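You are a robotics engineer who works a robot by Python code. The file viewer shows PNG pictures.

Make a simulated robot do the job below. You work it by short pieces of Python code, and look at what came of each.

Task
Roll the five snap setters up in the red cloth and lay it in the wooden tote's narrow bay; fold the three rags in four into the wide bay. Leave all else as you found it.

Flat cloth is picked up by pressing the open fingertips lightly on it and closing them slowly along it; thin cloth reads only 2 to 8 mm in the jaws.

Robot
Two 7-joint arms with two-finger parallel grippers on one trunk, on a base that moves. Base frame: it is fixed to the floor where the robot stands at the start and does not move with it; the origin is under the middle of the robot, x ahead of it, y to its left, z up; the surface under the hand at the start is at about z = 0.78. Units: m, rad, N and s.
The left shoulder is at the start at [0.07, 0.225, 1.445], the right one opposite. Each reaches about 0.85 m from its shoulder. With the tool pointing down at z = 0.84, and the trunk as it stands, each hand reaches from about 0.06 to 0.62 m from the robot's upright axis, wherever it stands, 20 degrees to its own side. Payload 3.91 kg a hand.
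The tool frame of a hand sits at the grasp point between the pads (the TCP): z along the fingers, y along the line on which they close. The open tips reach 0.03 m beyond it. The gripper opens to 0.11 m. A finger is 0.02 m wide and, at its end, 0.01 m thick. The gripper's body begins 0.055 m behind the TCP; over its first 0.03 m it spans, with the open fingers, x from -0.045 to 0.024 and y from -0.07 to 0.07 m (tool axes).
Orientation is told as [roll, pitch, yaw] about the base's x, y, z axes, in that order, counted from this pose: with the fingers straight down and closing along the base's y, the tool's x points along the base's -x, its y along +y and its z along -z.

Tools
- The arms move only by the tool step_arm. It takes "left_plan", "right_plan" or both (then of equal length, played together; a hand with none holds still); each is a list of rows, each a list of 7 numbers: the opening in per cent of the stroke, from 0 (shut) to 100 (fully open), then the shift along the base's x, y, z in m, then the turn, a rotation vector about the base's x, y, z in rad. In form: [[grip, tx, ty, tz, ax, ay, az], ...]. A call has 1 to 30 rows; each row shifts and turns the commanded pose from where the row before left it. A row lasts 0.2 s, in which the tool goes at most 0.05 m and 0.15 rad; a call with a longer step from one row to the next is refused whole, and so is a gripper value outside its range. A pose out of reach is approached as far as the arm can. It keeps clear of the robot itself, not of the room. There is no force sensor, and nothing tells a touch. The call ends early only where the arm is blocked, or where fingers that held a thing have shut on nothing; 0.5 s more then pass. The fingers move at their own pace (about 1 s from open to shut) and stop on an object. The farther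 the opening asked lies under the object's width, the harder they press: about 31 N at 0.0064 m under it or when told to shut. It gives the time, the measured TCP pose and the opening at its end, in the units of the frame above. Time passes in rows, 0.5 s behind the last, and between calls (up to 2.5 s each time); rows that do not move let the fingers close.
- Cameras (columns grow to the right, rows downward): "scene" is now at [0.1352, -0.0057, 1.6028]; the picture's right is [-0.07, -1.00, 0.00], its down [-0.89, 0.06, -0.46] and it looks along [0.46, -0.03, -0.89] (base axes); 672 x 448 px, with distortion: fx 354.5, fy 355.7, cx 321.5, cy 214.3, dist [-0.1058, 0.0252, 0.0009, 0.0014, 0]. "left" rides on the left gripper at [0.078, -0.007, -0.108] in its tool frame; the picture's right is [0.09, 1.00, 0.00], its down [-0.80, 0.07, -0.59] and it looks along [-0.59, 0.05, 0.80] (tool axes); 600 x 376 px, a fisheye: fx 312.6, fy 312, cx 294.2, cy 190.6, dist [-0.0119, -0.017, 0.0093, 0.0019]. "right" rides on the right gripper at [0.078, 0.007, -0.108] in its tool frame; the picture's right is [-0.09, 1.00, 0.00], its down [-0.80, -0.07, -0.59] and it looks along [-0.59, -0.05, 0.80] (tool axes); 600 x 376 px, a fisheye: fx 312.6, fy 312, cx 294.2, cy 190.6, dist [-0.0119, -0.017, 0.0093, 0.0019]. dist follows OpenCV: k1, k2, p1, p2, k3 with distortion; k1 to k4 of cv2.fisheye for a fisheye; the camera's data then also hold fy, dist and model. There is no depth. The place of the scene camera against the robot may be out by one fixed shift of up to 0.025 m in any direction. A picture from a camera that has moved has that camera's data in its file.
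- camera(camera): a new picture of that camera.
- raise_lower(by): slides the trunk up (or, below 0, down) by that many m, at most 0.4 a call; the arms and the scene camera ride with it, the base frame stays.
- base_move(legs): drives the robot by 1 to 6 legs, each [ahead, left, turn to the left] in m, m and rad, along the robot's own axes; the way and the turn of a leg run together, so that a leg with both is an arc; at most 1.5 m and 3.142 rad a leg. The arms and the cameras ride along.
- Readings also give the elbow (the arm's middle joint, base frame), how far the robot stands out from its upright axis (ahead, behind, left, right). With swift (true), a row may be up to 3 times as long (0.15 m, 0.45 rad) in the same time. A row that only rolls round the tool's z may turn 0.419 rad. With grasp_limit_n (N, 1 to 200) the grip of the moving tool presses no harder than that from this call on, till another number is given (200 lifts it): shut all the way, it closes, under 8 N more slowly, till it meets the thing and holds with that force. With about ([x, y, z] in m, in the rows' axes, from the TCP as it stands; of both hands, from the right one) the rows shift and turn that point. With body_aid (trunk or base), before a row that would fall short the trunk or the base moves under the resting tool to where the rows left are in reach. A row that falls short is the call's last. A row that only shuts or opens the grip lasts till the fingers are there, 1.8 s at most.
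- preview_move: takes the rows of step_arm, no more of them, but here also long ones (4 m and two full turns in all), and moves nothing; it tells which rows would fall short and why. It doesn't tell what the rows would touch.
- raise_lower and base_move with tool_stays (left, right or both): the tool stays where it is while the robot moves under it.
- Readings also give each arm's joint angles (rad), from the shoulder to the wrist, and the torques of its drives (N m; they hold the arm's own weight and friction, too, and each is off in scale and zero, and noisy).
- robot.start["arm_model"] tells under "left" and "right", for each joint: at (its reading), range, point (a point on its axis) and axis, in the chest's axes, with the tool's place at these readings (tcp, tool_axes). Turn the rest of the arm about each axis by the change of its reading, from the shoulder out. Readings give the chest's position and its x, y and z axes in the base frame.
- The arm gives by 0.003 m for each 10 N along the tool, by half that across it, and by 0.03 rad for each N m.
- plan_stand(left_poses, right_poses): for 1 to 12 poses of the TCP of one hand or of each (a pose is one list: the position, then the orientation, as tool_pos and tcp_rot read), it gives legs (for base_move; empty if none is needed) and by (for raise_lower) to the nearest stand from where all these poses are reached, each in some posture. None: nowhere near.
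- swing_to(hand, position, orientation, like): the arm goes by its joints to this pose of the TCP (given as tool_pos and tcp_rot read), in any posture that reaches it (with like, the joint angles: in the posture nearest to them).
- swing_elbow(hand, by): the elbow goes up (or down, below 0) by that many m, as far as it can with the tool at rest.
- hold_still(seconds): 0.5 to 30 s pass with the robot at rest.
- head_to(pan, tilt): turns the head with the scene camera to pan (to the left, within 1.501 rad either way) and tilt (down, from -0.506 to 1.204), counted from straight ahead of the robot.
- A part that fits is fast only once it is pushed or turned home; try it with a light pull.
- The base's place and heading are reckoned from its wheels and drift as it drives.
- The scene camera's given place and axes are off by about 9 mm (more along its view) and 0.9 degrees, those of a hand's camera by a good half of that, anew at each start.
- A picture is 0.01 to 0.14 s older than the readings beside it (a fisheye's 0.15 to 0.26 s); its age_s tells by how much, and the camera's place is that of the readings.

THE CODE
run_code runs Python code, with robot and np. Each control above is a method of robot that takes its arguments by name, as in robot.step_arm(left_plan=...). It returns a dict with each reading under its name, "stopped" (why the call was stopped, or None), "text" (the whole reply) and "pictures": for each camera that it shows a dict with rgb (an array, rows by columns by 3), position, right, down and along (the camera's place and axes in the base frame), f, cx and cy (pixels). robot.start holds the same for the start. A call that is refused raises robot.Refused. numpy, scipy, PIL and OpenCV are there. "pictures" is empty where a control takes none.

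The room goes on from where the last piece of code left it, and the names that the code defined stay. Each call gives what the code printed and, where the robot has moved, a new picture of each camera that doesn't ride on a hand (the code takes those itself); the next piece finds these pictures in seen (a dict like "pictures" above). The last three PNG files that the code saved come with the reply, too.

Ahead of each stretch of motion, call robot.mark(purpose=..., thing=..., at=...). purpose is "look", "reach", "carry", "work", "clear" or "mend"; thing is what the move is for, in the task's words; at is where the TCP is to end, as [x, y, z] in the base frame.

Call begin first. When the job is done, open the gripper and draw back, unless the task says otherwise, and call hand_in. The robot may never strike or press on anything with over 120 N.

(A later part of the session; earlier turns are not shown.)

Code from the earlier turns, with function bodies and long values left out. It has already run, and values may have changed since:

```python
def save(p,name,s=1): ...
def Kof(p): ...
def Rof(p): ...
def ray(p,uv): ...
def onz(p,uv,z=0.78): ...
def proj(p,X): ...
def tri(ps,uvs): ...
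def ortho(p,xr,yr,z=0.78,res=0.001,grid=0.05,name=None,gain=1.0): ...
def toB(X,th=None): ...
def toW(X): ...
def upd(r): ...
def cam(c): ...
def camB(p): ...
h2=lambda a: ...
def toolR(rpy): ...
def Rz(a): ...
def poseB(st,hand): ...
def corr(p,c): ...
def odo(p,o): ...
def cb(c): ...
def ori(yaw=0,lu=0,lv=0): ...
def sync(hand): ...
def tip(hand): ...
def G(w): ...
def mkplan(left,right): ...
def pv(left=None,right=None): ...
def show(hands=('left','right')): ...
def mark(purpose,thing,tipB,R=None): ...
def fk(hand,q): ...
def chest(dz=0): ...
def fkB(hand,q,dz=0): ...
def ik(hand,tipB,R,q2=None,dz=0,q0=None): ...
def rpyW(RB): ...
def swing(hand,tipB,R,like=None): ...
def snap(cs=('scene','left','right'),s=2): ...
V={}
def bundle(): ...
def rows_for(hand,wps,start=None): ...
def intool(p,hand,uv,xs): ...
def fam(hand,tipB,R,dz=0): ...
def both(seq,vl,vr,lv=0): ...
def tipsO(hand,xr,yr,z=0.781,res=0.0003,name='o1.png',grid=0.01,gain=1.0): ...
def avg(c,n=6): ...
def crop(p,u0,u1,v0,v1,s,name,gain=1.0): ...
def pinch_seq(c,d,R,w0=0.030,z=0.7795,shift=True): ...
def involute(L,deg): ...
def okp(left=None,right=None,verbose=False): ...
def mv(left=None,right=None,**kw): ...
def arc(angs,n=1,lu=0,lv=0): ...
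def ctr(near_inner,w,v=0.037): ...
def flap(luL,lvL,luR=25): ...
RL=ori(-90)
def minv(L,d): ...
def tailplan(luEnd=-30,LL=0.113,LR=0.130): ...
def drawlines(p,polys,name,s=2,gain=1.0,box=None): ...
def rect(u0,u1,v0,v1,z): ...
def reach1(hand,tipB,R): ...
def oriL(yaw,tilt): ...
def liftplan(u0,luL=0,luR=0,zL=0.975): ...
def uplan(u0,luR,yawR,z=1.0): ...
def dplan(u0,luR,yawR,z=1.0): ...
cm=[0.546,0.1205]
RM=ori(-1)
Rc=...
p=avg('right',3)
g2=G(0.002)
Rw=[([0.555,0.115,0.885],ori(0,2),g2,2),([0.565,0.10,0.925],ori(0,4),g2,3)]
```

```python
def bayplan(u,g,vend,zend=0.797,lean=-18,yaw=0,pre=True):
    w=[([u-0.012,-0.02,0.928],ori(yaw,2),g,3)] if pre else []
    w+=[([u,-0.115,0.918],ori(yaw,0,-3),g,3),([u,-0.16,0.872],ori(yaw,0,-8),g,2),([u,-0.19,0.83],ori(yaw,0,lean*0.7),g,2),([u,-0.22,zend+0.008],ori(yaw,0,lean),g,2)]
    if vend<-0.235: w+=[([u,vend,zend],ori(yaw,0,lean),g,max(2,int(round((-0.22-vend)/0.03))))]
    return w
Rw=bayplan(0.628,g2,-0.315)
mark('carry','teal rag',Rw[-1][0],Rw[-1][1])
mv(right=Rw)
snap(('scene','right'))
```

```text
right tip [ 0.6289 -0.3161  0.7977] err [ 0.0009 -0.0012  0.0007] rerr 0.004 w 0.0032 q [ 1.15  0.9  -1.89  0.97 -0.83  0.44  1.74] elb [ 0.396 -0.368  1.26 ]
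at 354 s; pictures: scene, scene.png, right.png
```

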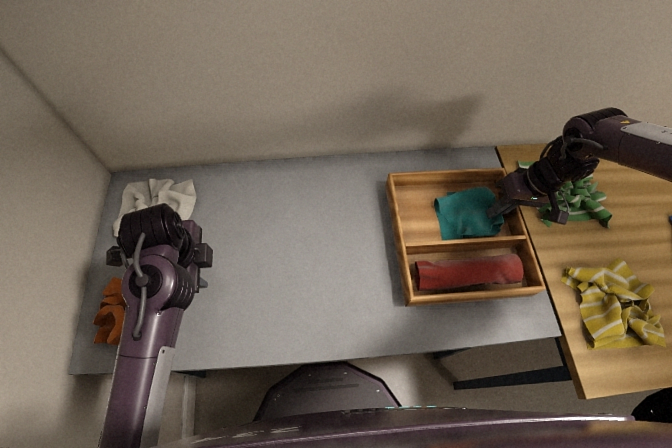

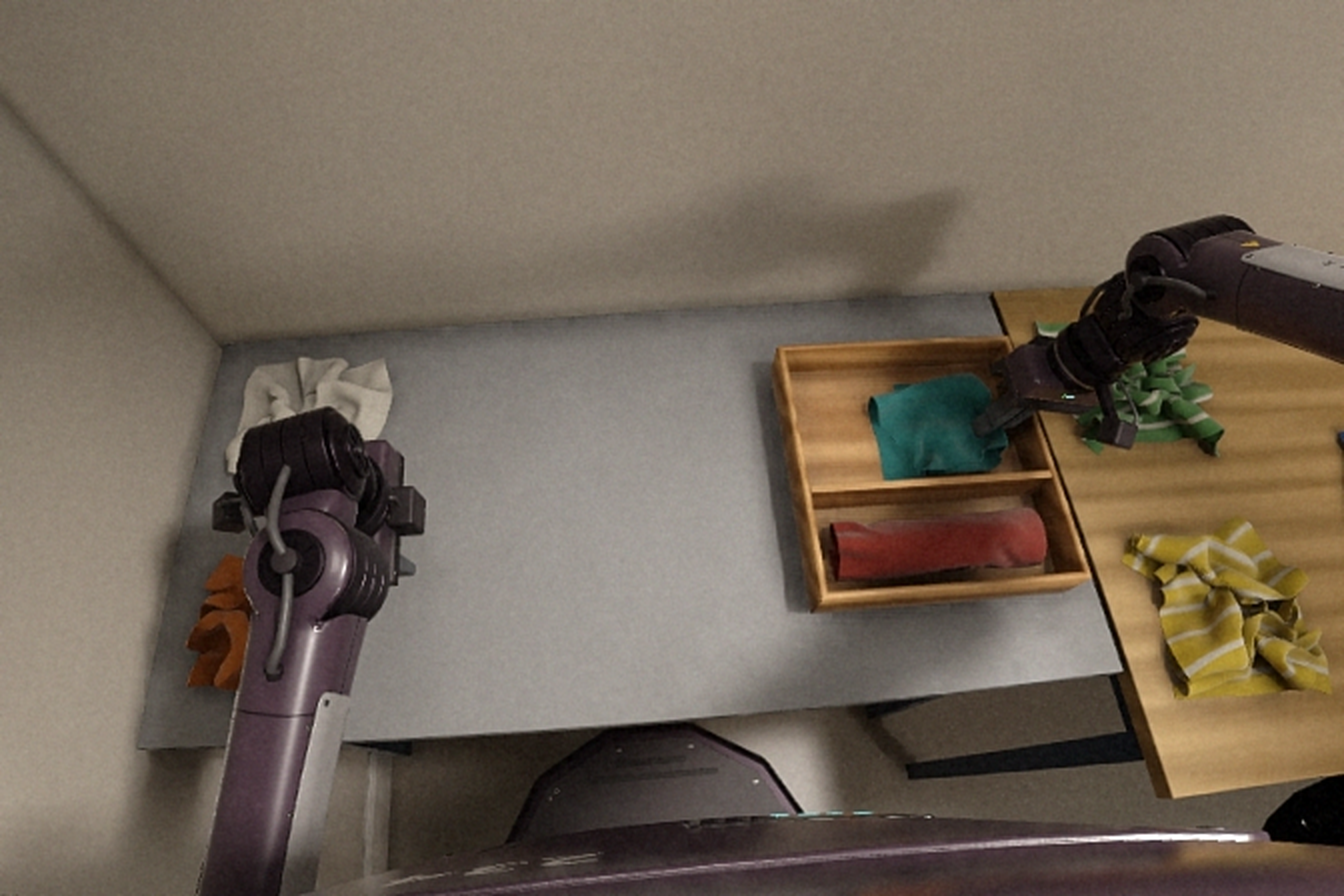

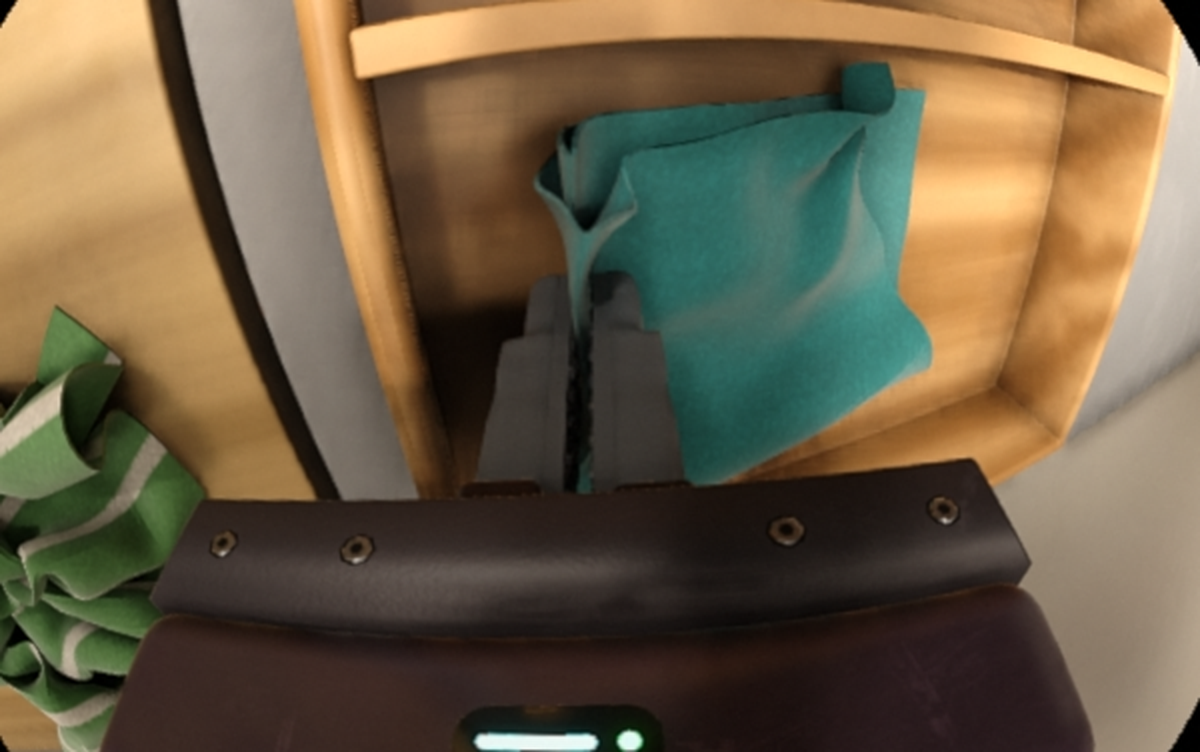

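```python
Rl=ori(0,0,-20)
Rw=[([0.628,-0.320,0.7955],Rl,g2,1),([0.628,-0.3165,0.797],Rl,G(0.010),1),([0.628,-0.3135,0.7985],Rl,G(0.017),2),([0.628,-0.319,0.82],ori(0,0,-16),G(0.018),2),([0.626,-0.318,0.855],ori(0,0,-10),G(0.022),2),([0.615,-0.26,0.89],ori(0,0,-3),G(0.03),2)]
mark('clear','teal rag',Rw[-1][0],Rw[-1][1])
mv(right=Rw)
robot.hold_still(seconds=0.5)
V['scene']=avg('scene',4);V['right']=avg('right',3);save(V['right'],'right.png',2)
crop(V['scene'],380,550,160,310,6,'c2.png',1.5)
```

```text
right tip [ 0.6159 -0.2602  0.8904] err [ 0.0009 -0.0004  0.0003] rerr 0.007 w 0.0302 q [ 1.39  1.03 -1.86  1.52 -1.09 -0.03  2.06] elb [ 0.382 -0.391  1.312]
at 358 s; pictures: scene, right.png, c2.png
```

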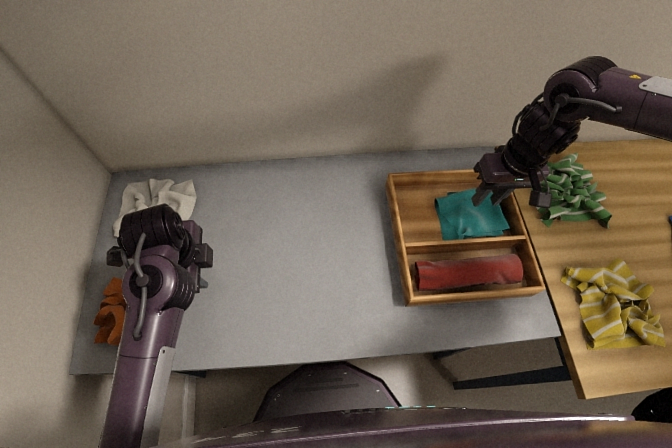

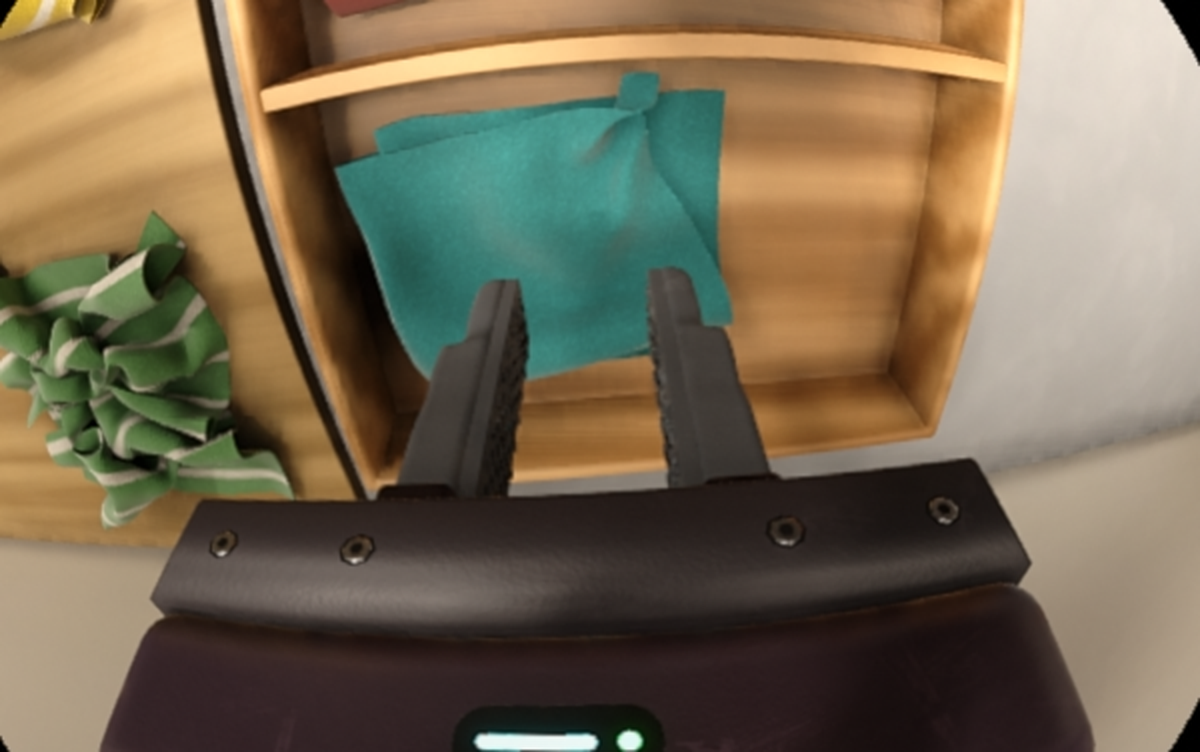

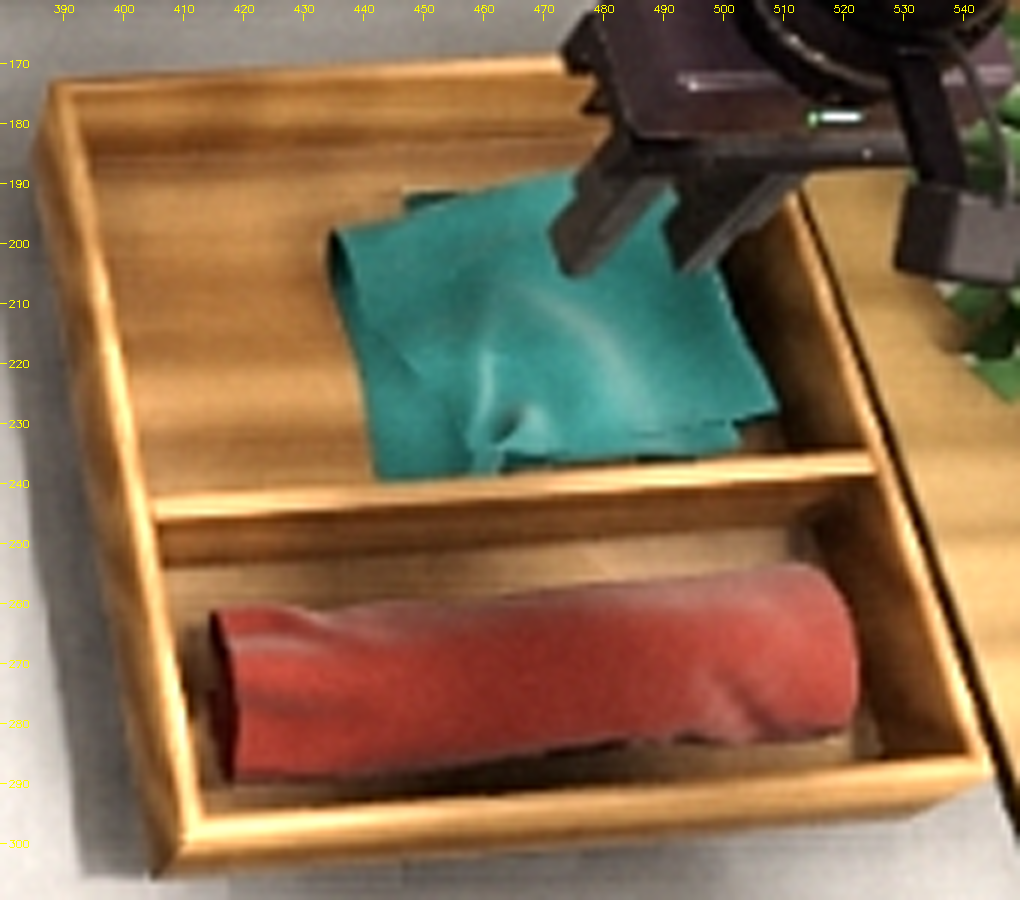

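```python
b=tipsO('right',(0.54,0.75),(-0.38,-0.08),z=0.792,res=0.0003,name='o2.png',gain=1.3)
c=ortho(V['scene'],(0.54,0.75),(-0.38,-0.08),z=0.792,res=0.0003,grid=0.01,name='o3.png',gain=1.5)
crop(V['right'],270,380,25,115,9,'c1.png',1.6)
```

```text
at 358 s; pictures: o2.png, o3.png, c1.png
```

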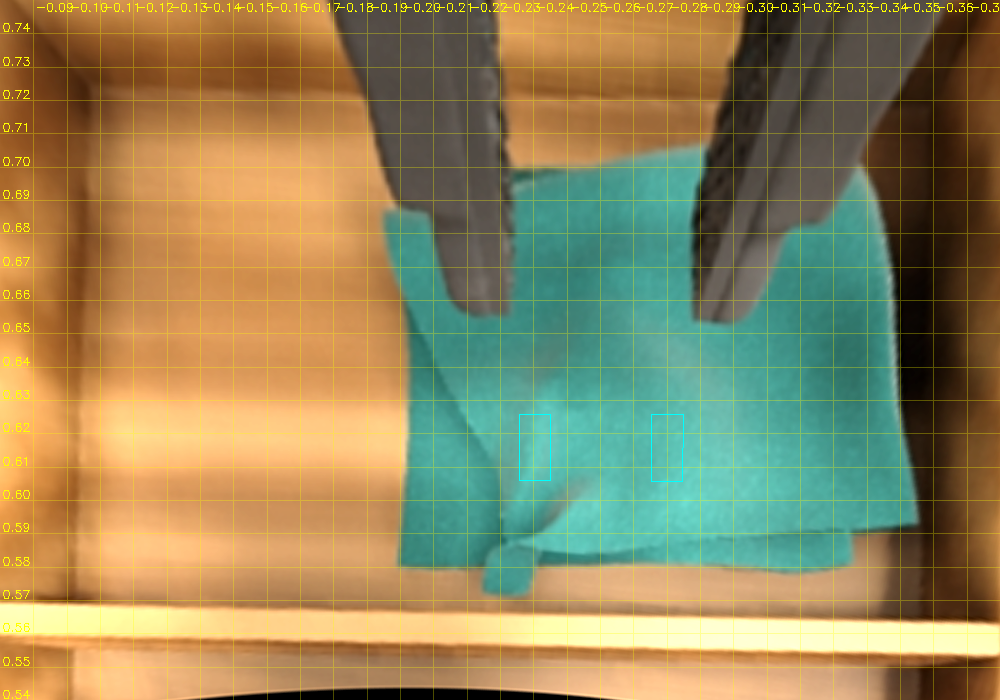

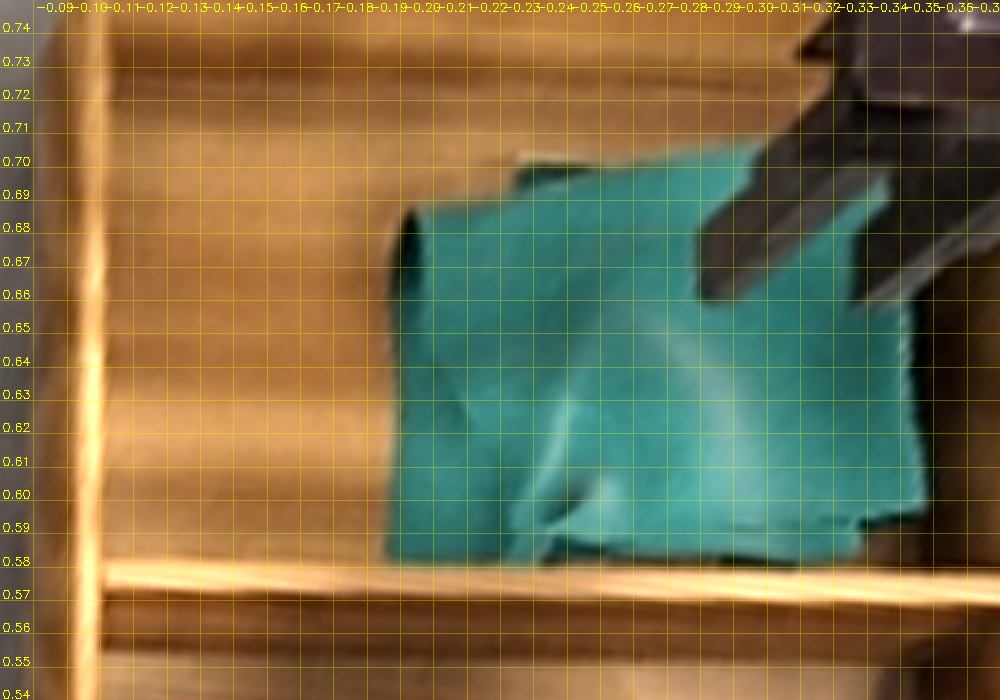

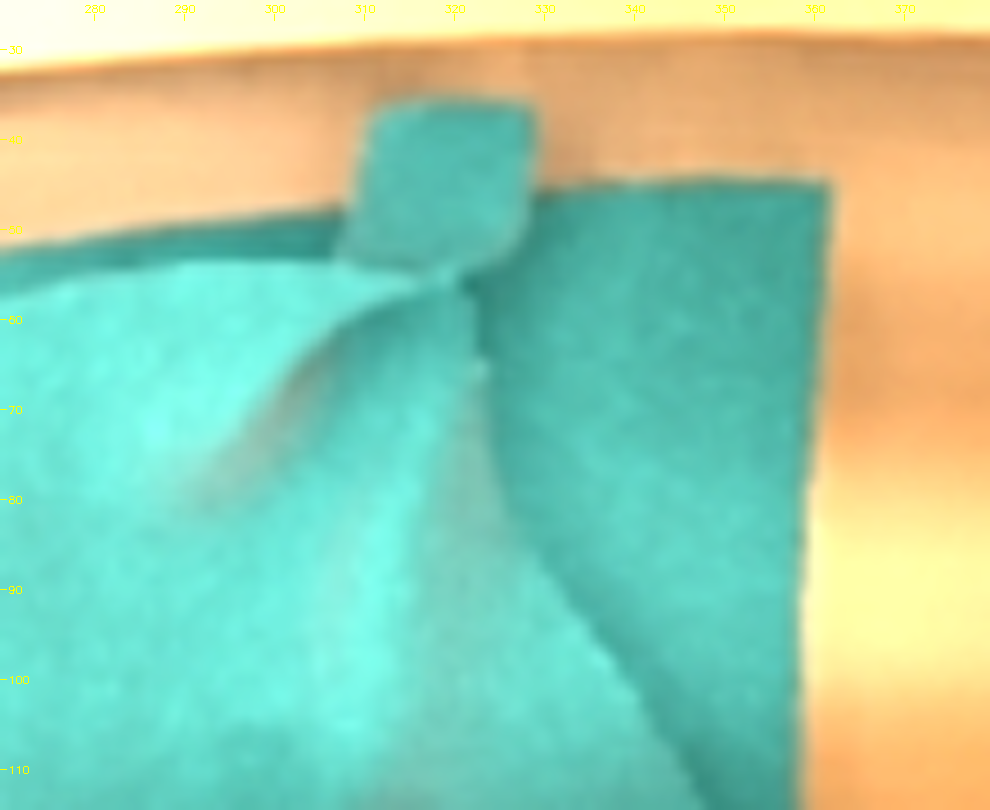

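```python
R0=ori(0)
Rw=[([0.66,-0.272,0.85],R0,G(0.018),2),([0.68,-0.277,0.81],R0,G(0.014),2),([0.681,-0.278,0.7895],R0,G(0.014),3)]
mark('work','teal rag',[0.681,-0.31,0.79],R0)
mv(right=Rw)
V['right']=avg('right',2);save(V['right'],'c1.png',2)
Rs=[([0.682,-0.296,0.7895],R0,G(0.014),3)]
mv(right=Rs)
V['right']=avg('right',2);save(V['right'],'right.png',2)
b=tipsO('right',(0.54,0.75),(-0.38,-0.08),z=0.792,res=0.0003,name='o2.png',gain=1.3)
```

```text
right tip [ 0.6819 -0.2778  0.7902] err [0.001  0.0002 0.0007] rerr 0.005 w 0.0132 q [ 1.21  0.64 -1.94  0.89 -0.93  0.12  1.92] elb [ 0.448 -0.309  1.253]
right tip [ 0.6834 -0.2959  0.7904] err [ 0.0015 -0.      0.0009] rerr 0.006 w 0.0132 q [ 1.21  0.65 -1.94  0.84 -0.93  0.15  1.87] elb [ 0.447 -0.31   1.253]
at 361 s; pictures: scene, c1.png, right.png, o2.png
```

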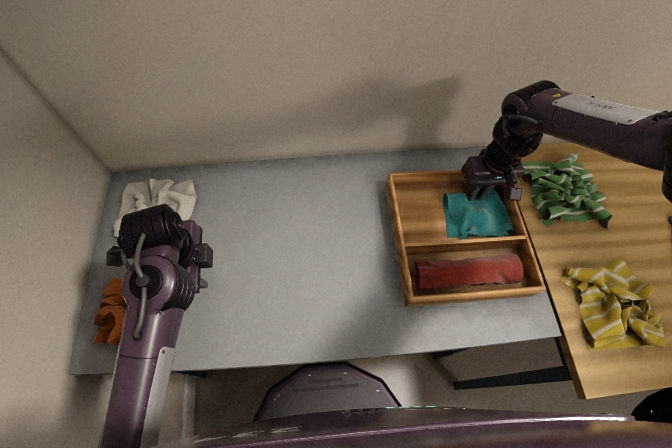

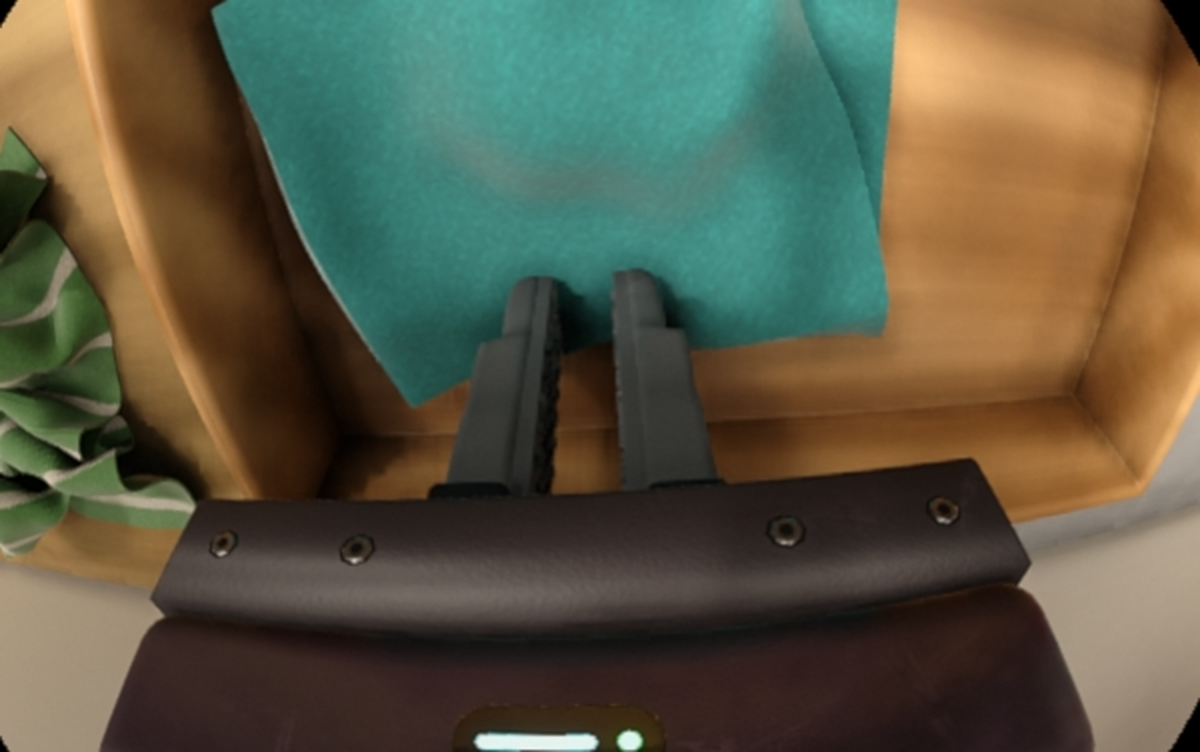

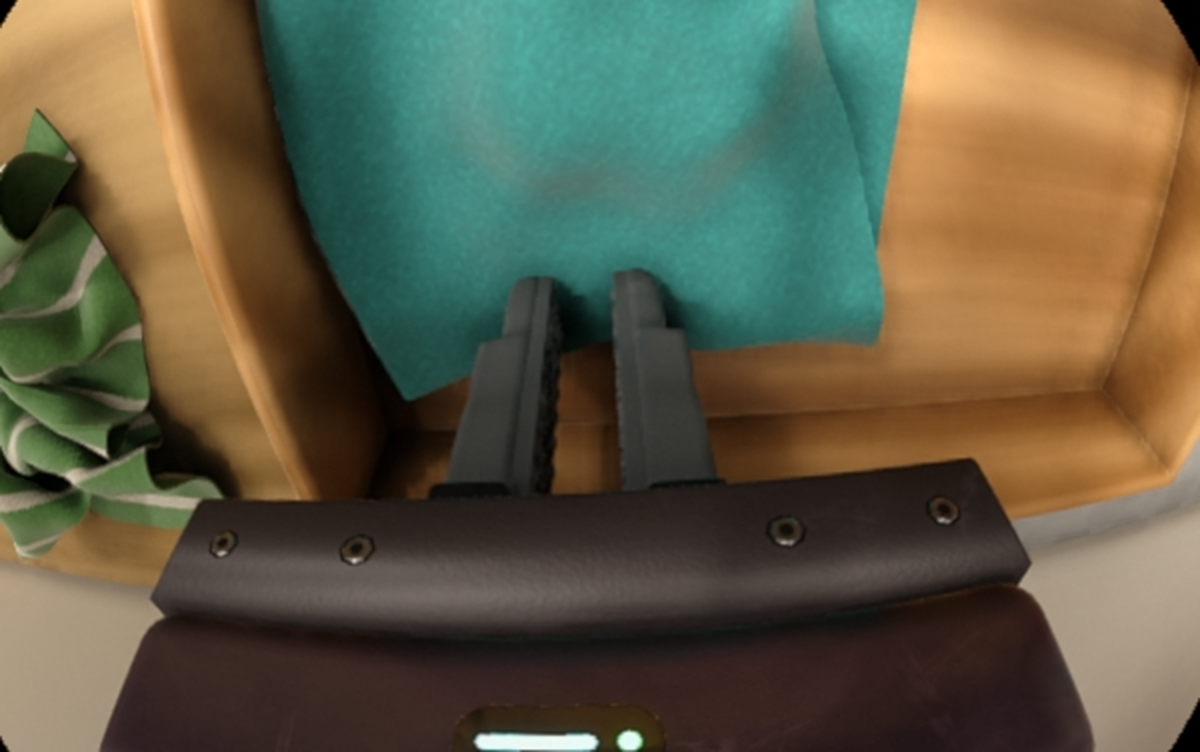

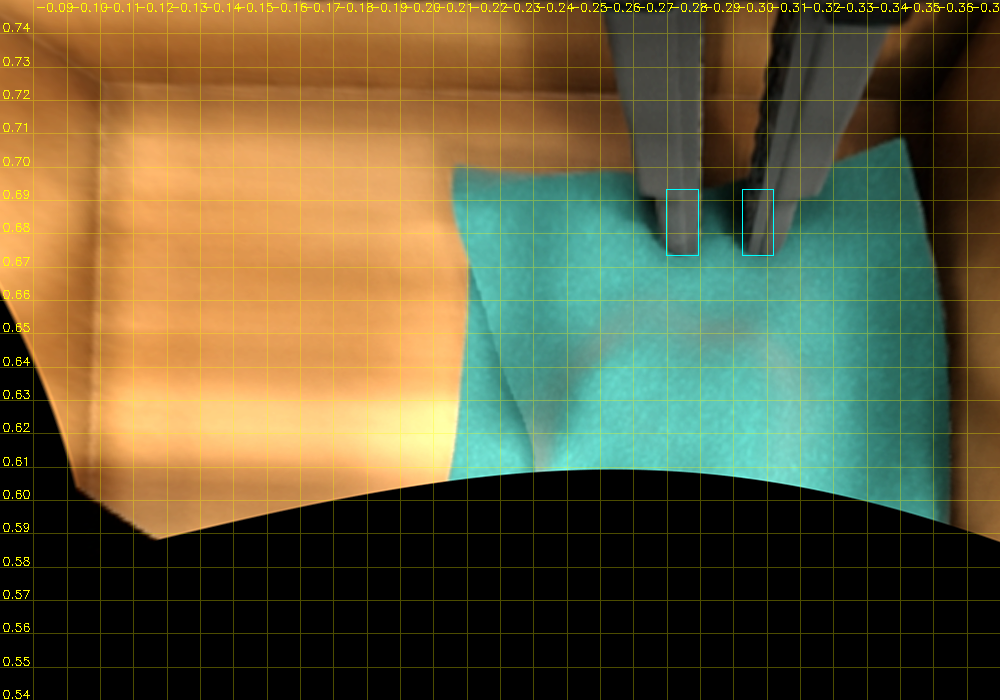

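```python
Rw=[([0.681,-0.295,0.81],R0,G(0.016),1),([0.67,-0.28,0.855],ori(5),G(0.02),2),([0.63,-0.19,0.895],ori(30),G(0.03),4),([0.58,-0.09,0.90],ori(62),G(0.03),4)]
Lw=[([0.525,0.36,0.865],ori(-90,-2),G(0.03),3),([0.528,0.412,0.835],RL,G(0.03),4)]
mark('reach','orange rag',[0.528,0.413,0.78],RL)
mv(left=Lw,right=Rw)
robot.hold_still(seconds=0.5)
V['left']=avg('left',4);save(V['left'],'left.png',2)
a=tipsO('left',(0.44,0.60),(0.34,0.50),z=0.782,res=0.0002,name='o1.png',gain=1.4)
V['scene']=avg('scene',3);save(V['scene'],'scene.png',2)
```

```text
left tip [0.5294 0.4131 0.8353] err [0.0012 0.0013 0.0003] rerr 0.007 w 0.0318 q [-0.16 -0.03  0.25  1.81  0.3  -1.65 -2.13] elb [0.186 0.303 1.049]
right tip [ 0.5813 -0.0904  0.9005] err [ 0.0013 -0.0004  0.0005] rerr 0.001 w 0.0301 q [ 1.49  0.68 -1.99  1.76 -1.12 -0.14  1.55] elb [ 0.458 -0.318  1.321]
at 364 s; pictures: scene, left.png, o1.png, scene.png
```

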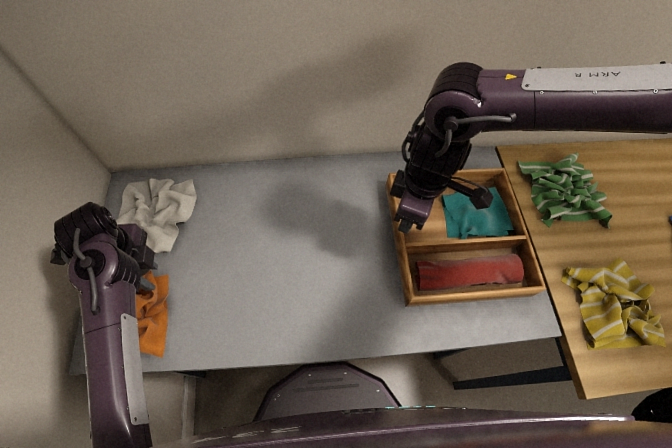

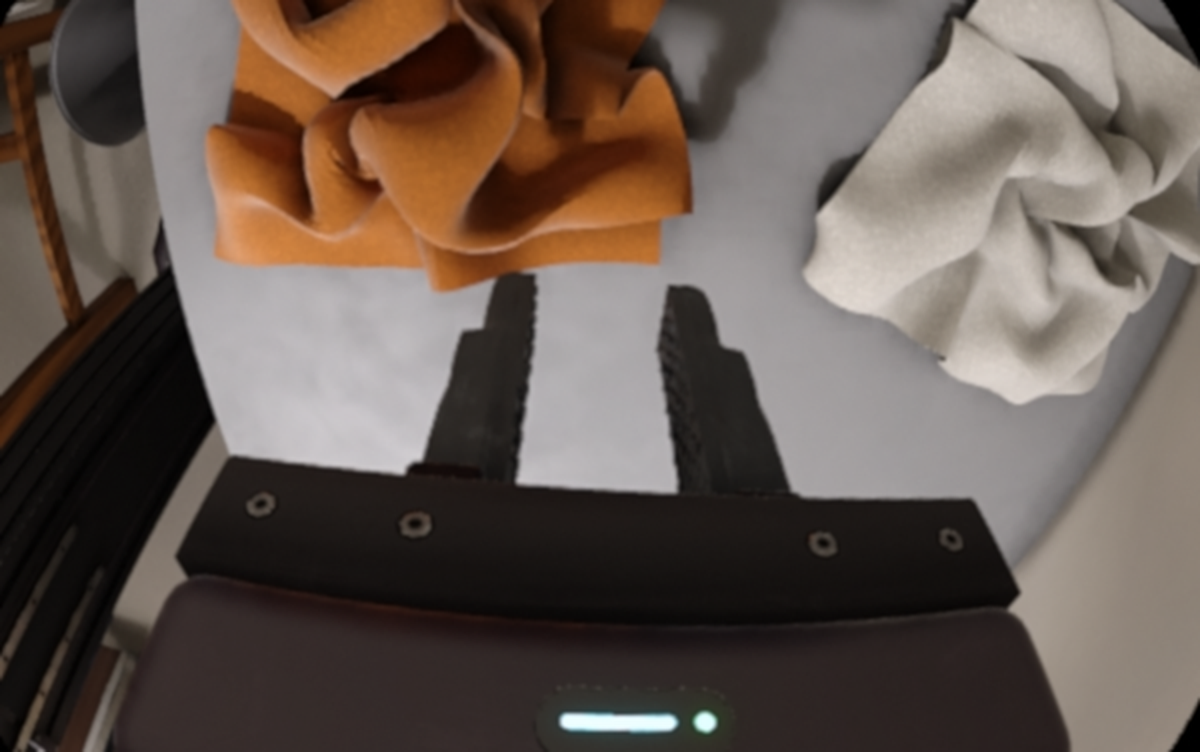

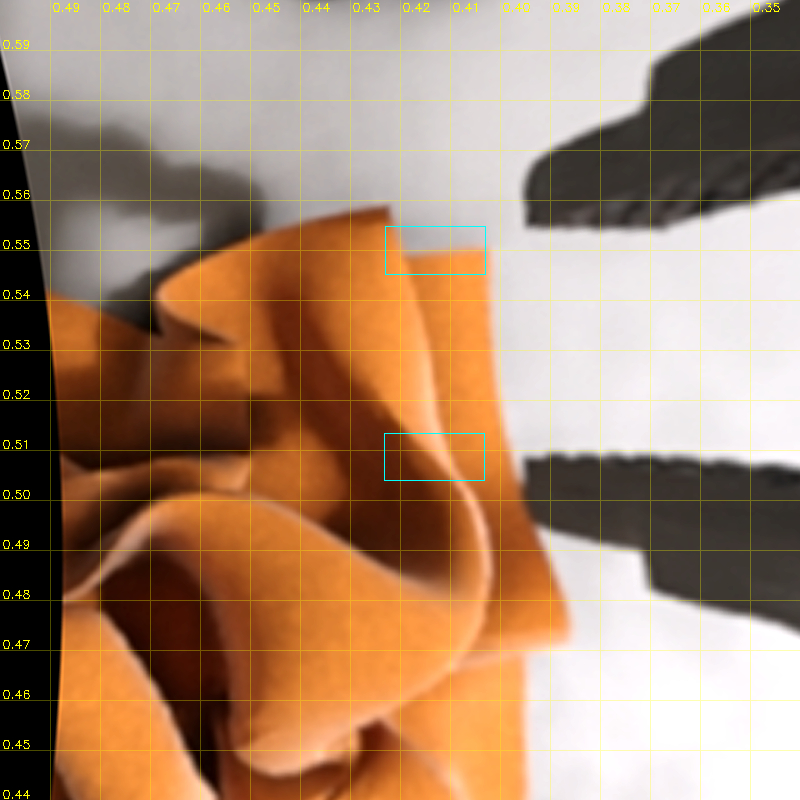

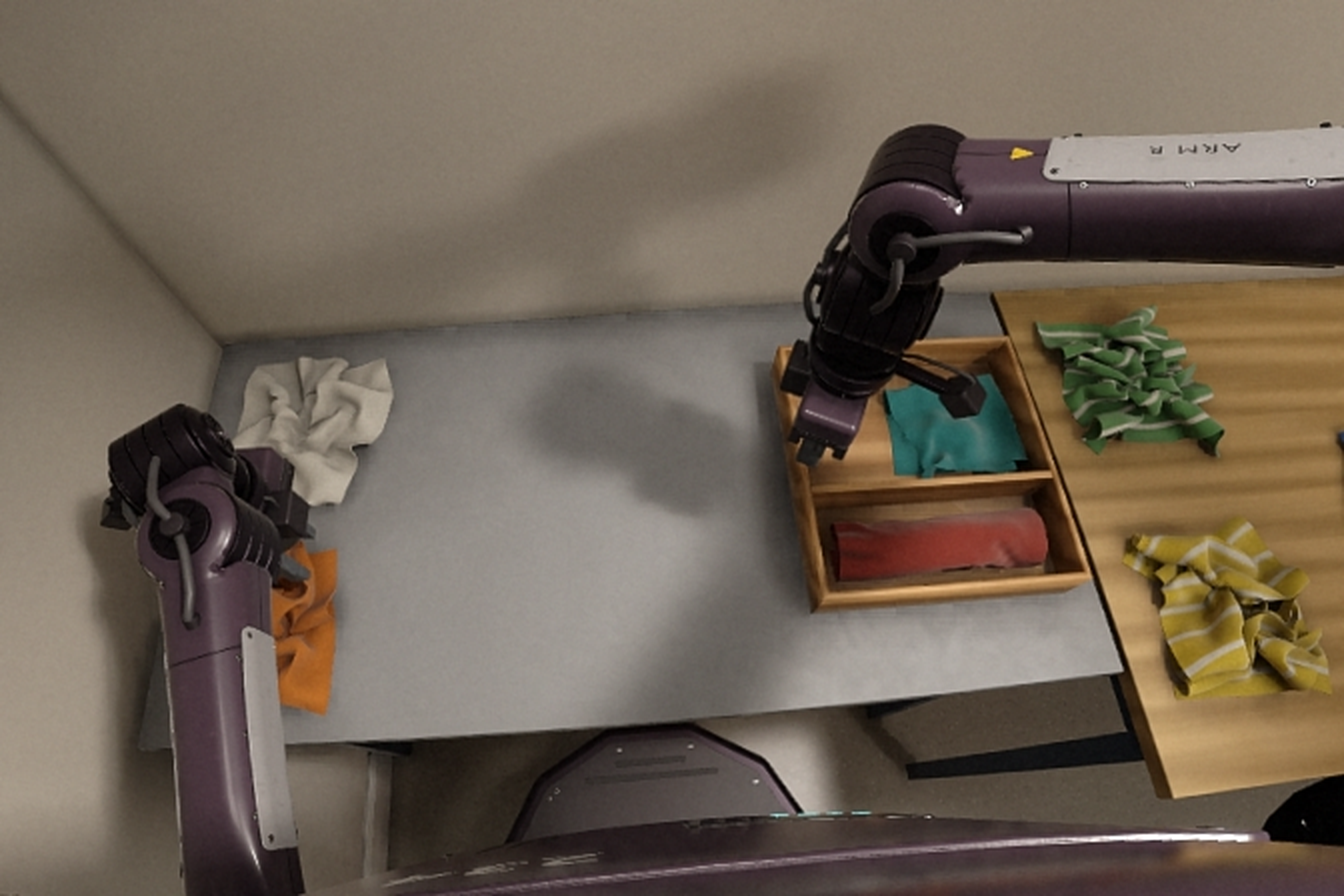

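```python
def pinch2(c,d,R,w0=0.028,z=0.7795,wend=0.0012):
    c=np.array([c[0],c[1],z]);d=np.array([d[0],d[1],0.]);ws=list(np.arange(w0-0.004,0.0085,-0.004))+[wend,wend];out=[];prev=w0
    for i,w in enumerate(ws):
        s=(w0-prev)/2*0.9+0.0005
        out.append((c+d*s,R,G(w),1));prev=w
    return out
cl=[0.5245,0.408]
Lw=[([cl[0],cl[1],0.80],RL,G(0.028),2),([cl[0],cl[1],0.7795],RL,G(0.028),2)]
mv(left=Lw+pinch2(cl,(-1,0),RL))
V['left']=avg('left',3);save(V['left'],'left.png',2)
```

```text
left tip [0.5143 0.409  0.7826] err [0.002  0.0009 0.0031] rerr 0.013 w 0.0 q [-0.2  -0.09  0.29  1.71  0.26 -1.48 -2.14] elb [0.175 0.285 1.05 ]
at 367 s; pictures: scene, left.png
```

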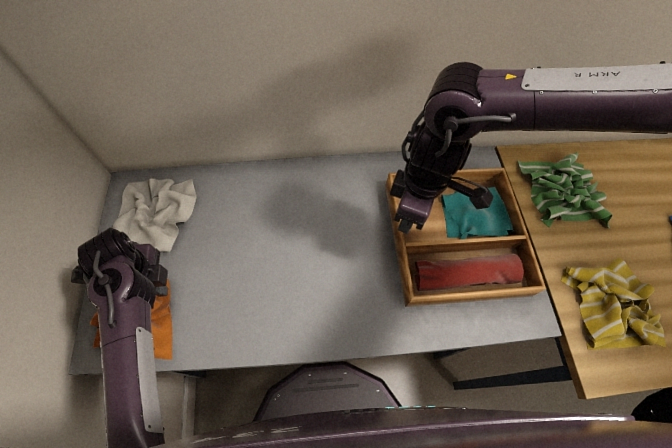

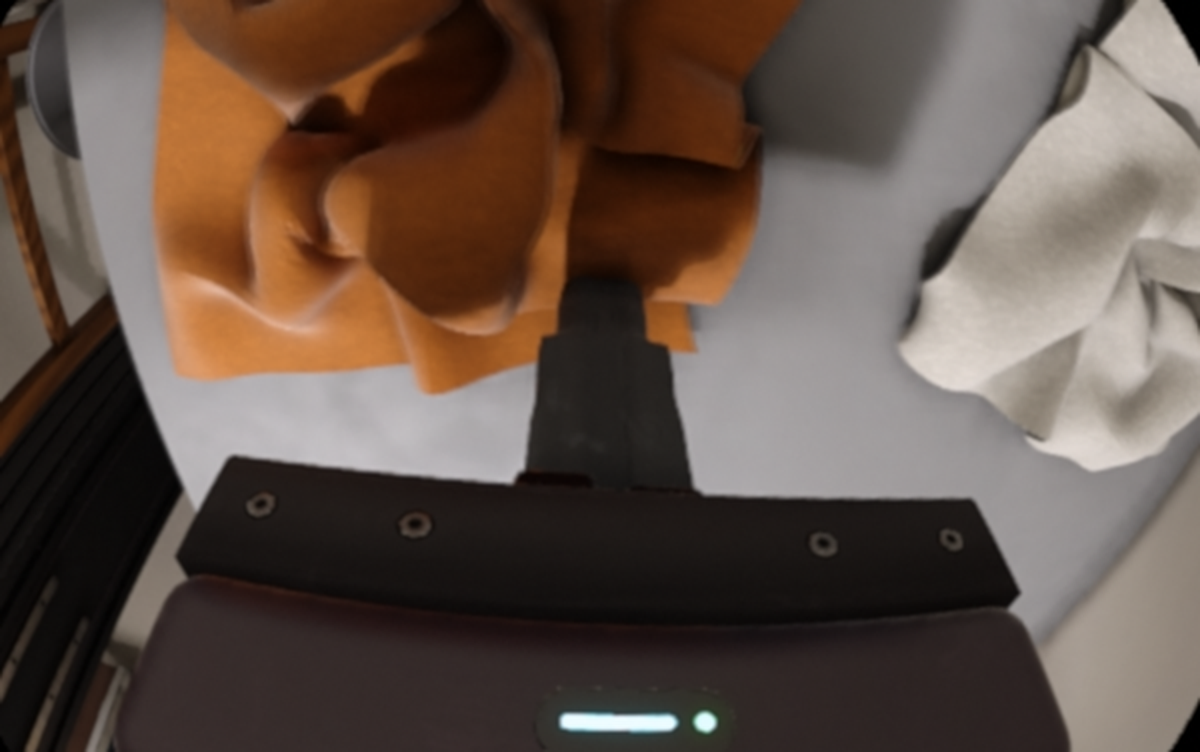

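```python
a=tipsO('left',(0.44,0.60),(0.34,0.50),z=0.783,res=0.0002,name='o1.png',gain=1.5)
crop(V['left'],230,400,50,210,6,'c1.png',1.7)
crop(avg('scene',4),120,200,265,365,9,'c2.png',1.6)
```

```text
at 367 s; pictures: o1.png, c1.png, c2.png
```

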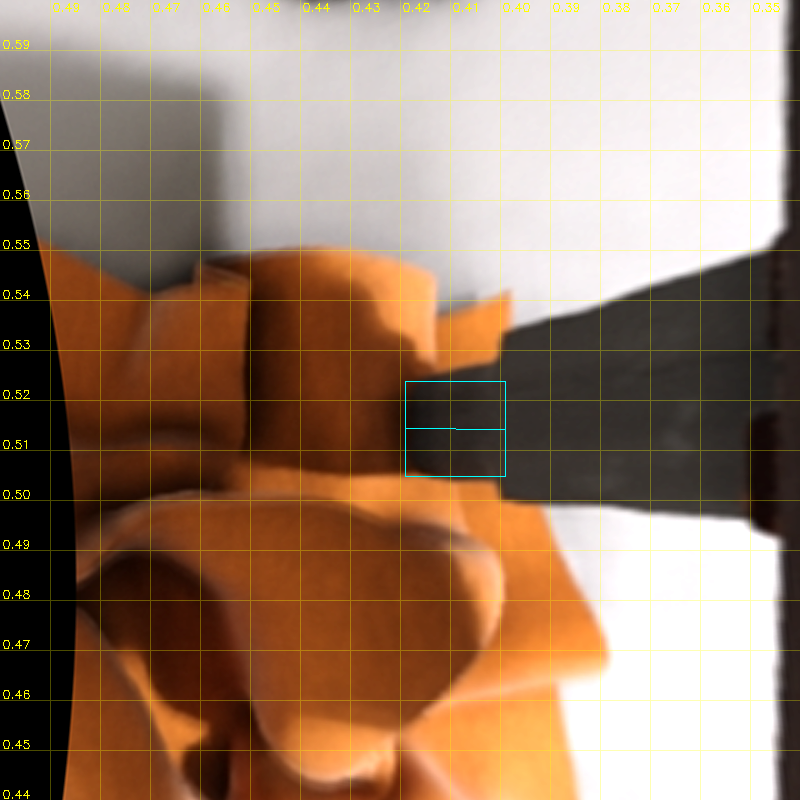

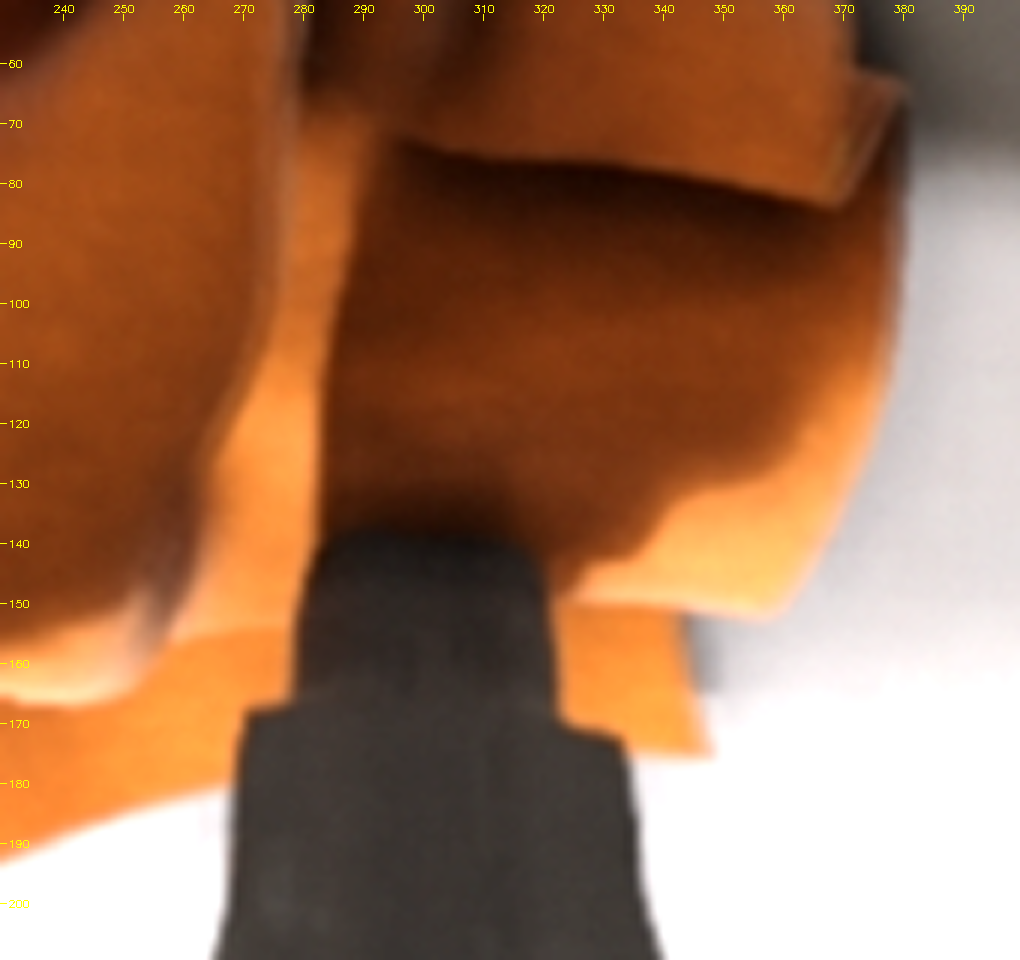

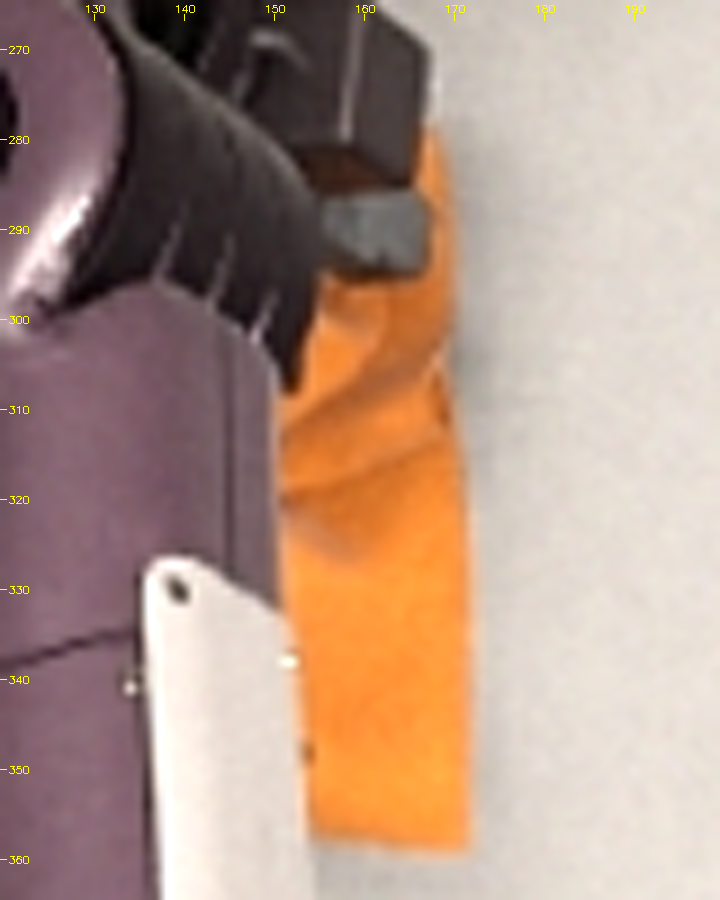

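```python
cl=[0.5165,0.3985]
Lw=[([0.513,0.407,0.790],RL,G(0.012),1),([0.515,0.400,0.795],RL,G(0.028),2),([cl[0],cl[1]-0.001,0.789],RL,G(0.028),1),([cl[0],cl[1],0.7793],RL,G(0.028),2)]
mark('mend','orange rag',Lw[-1][0],RL)
mv(left=Lw)
V['left']=avg('left',3);save(V['left'],'left.png',2)
a=tipsO('left',(0.44,0.60),(0.34,0.50),z=0.782,res=0.0002,name='o1.png',gain=1.5)
```

```text
left tip [0.5174 0.3991 0.7828] err [0.0009 0.0007 0.0035] rerr 0.003 w 0.0282 q [-0.19 -0.08  0.26  1.7   0.27 -1.49 -2.1 ] elb [0.177 0.288 1.05 ]
at 369 s; pictures: scene, left.png, o1.png
```

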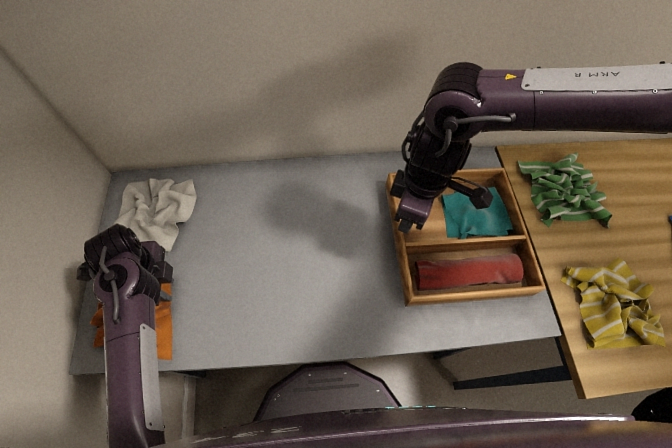

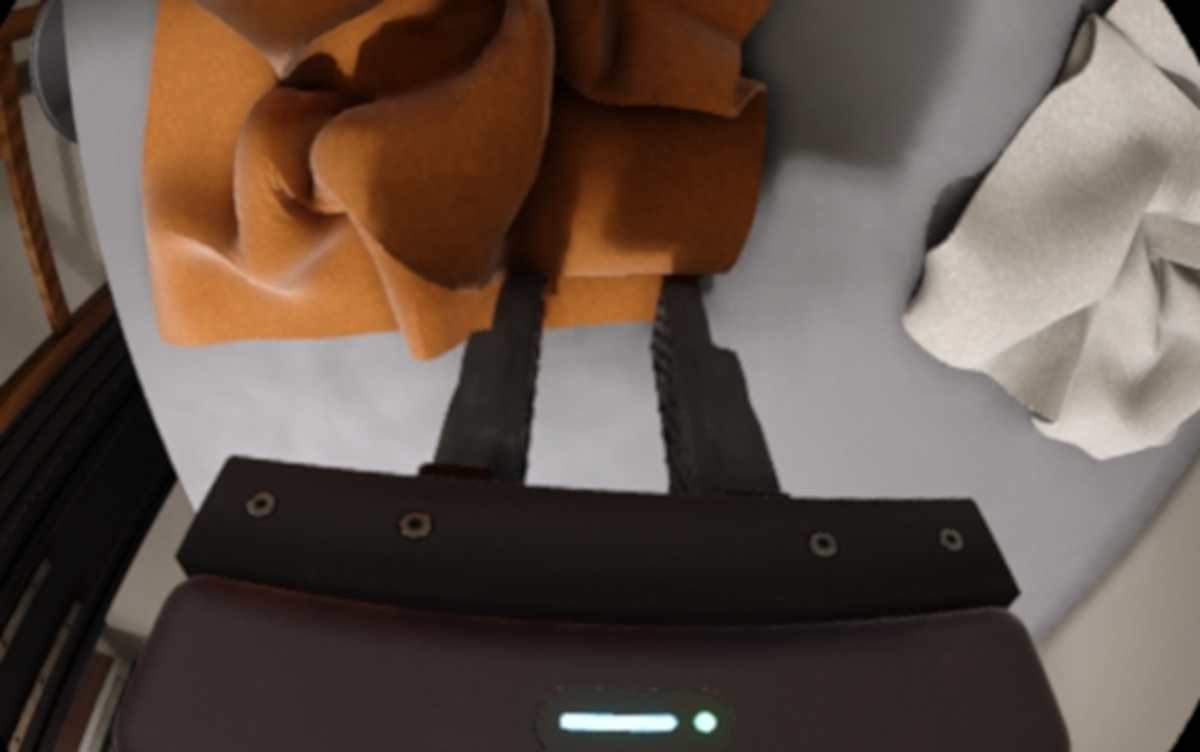

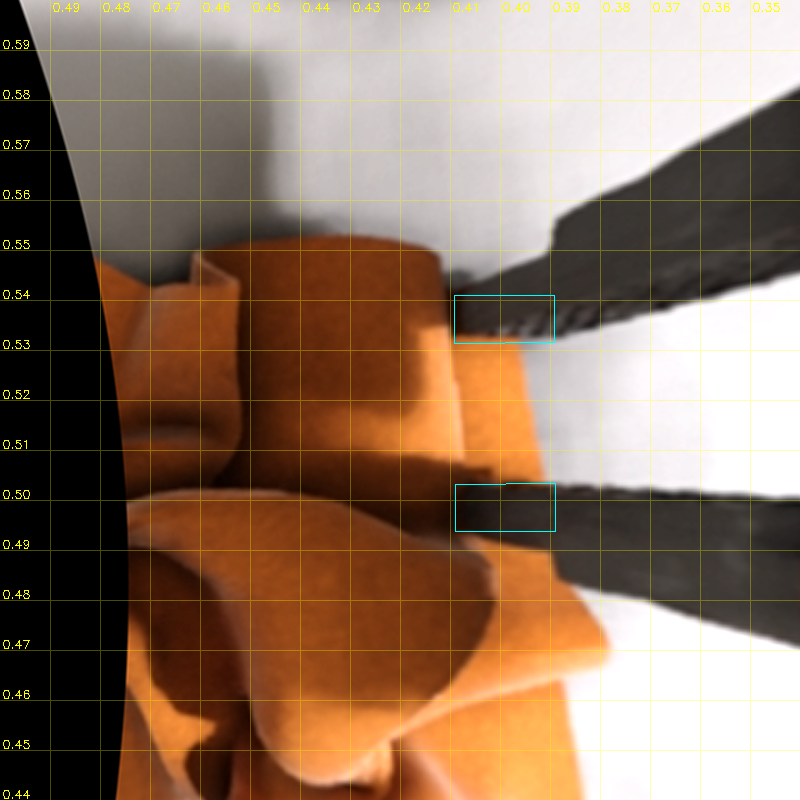

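```python
Lw=[([cl[0],cl[1],0.7788],ori(-90,3.5),G(0.028),1)]
seq=pinch2(cl,(1,0),RL,0.028,0.7788,0.0015)
Lw+=[(a,ori(-90,3.5+2.5*i/len(seq)),g,n) for i,(a,_,g,n) in enumerate(seq)]
mv(left=Lw[:-2])
V['left']=avg('left',3);save(V['left'],'left.png',2)
a=tipsO('left',(0.44,0.60),(0.34,0.50),z=0.782,res=0.0002,name='o1.png',gain=1.5)
```

```text
left tip [0.5235 0.3996 0.7822] err [0.0009 0.0011 0.0034] rerr 0.008 w 0.0109 q [-0.13 -0.01  0.21  1.63  0.28 -1.57 -2.06] elb [0.195 0.306 1.048]
at 370 s; pictures: scene, left.png, o1.png
```

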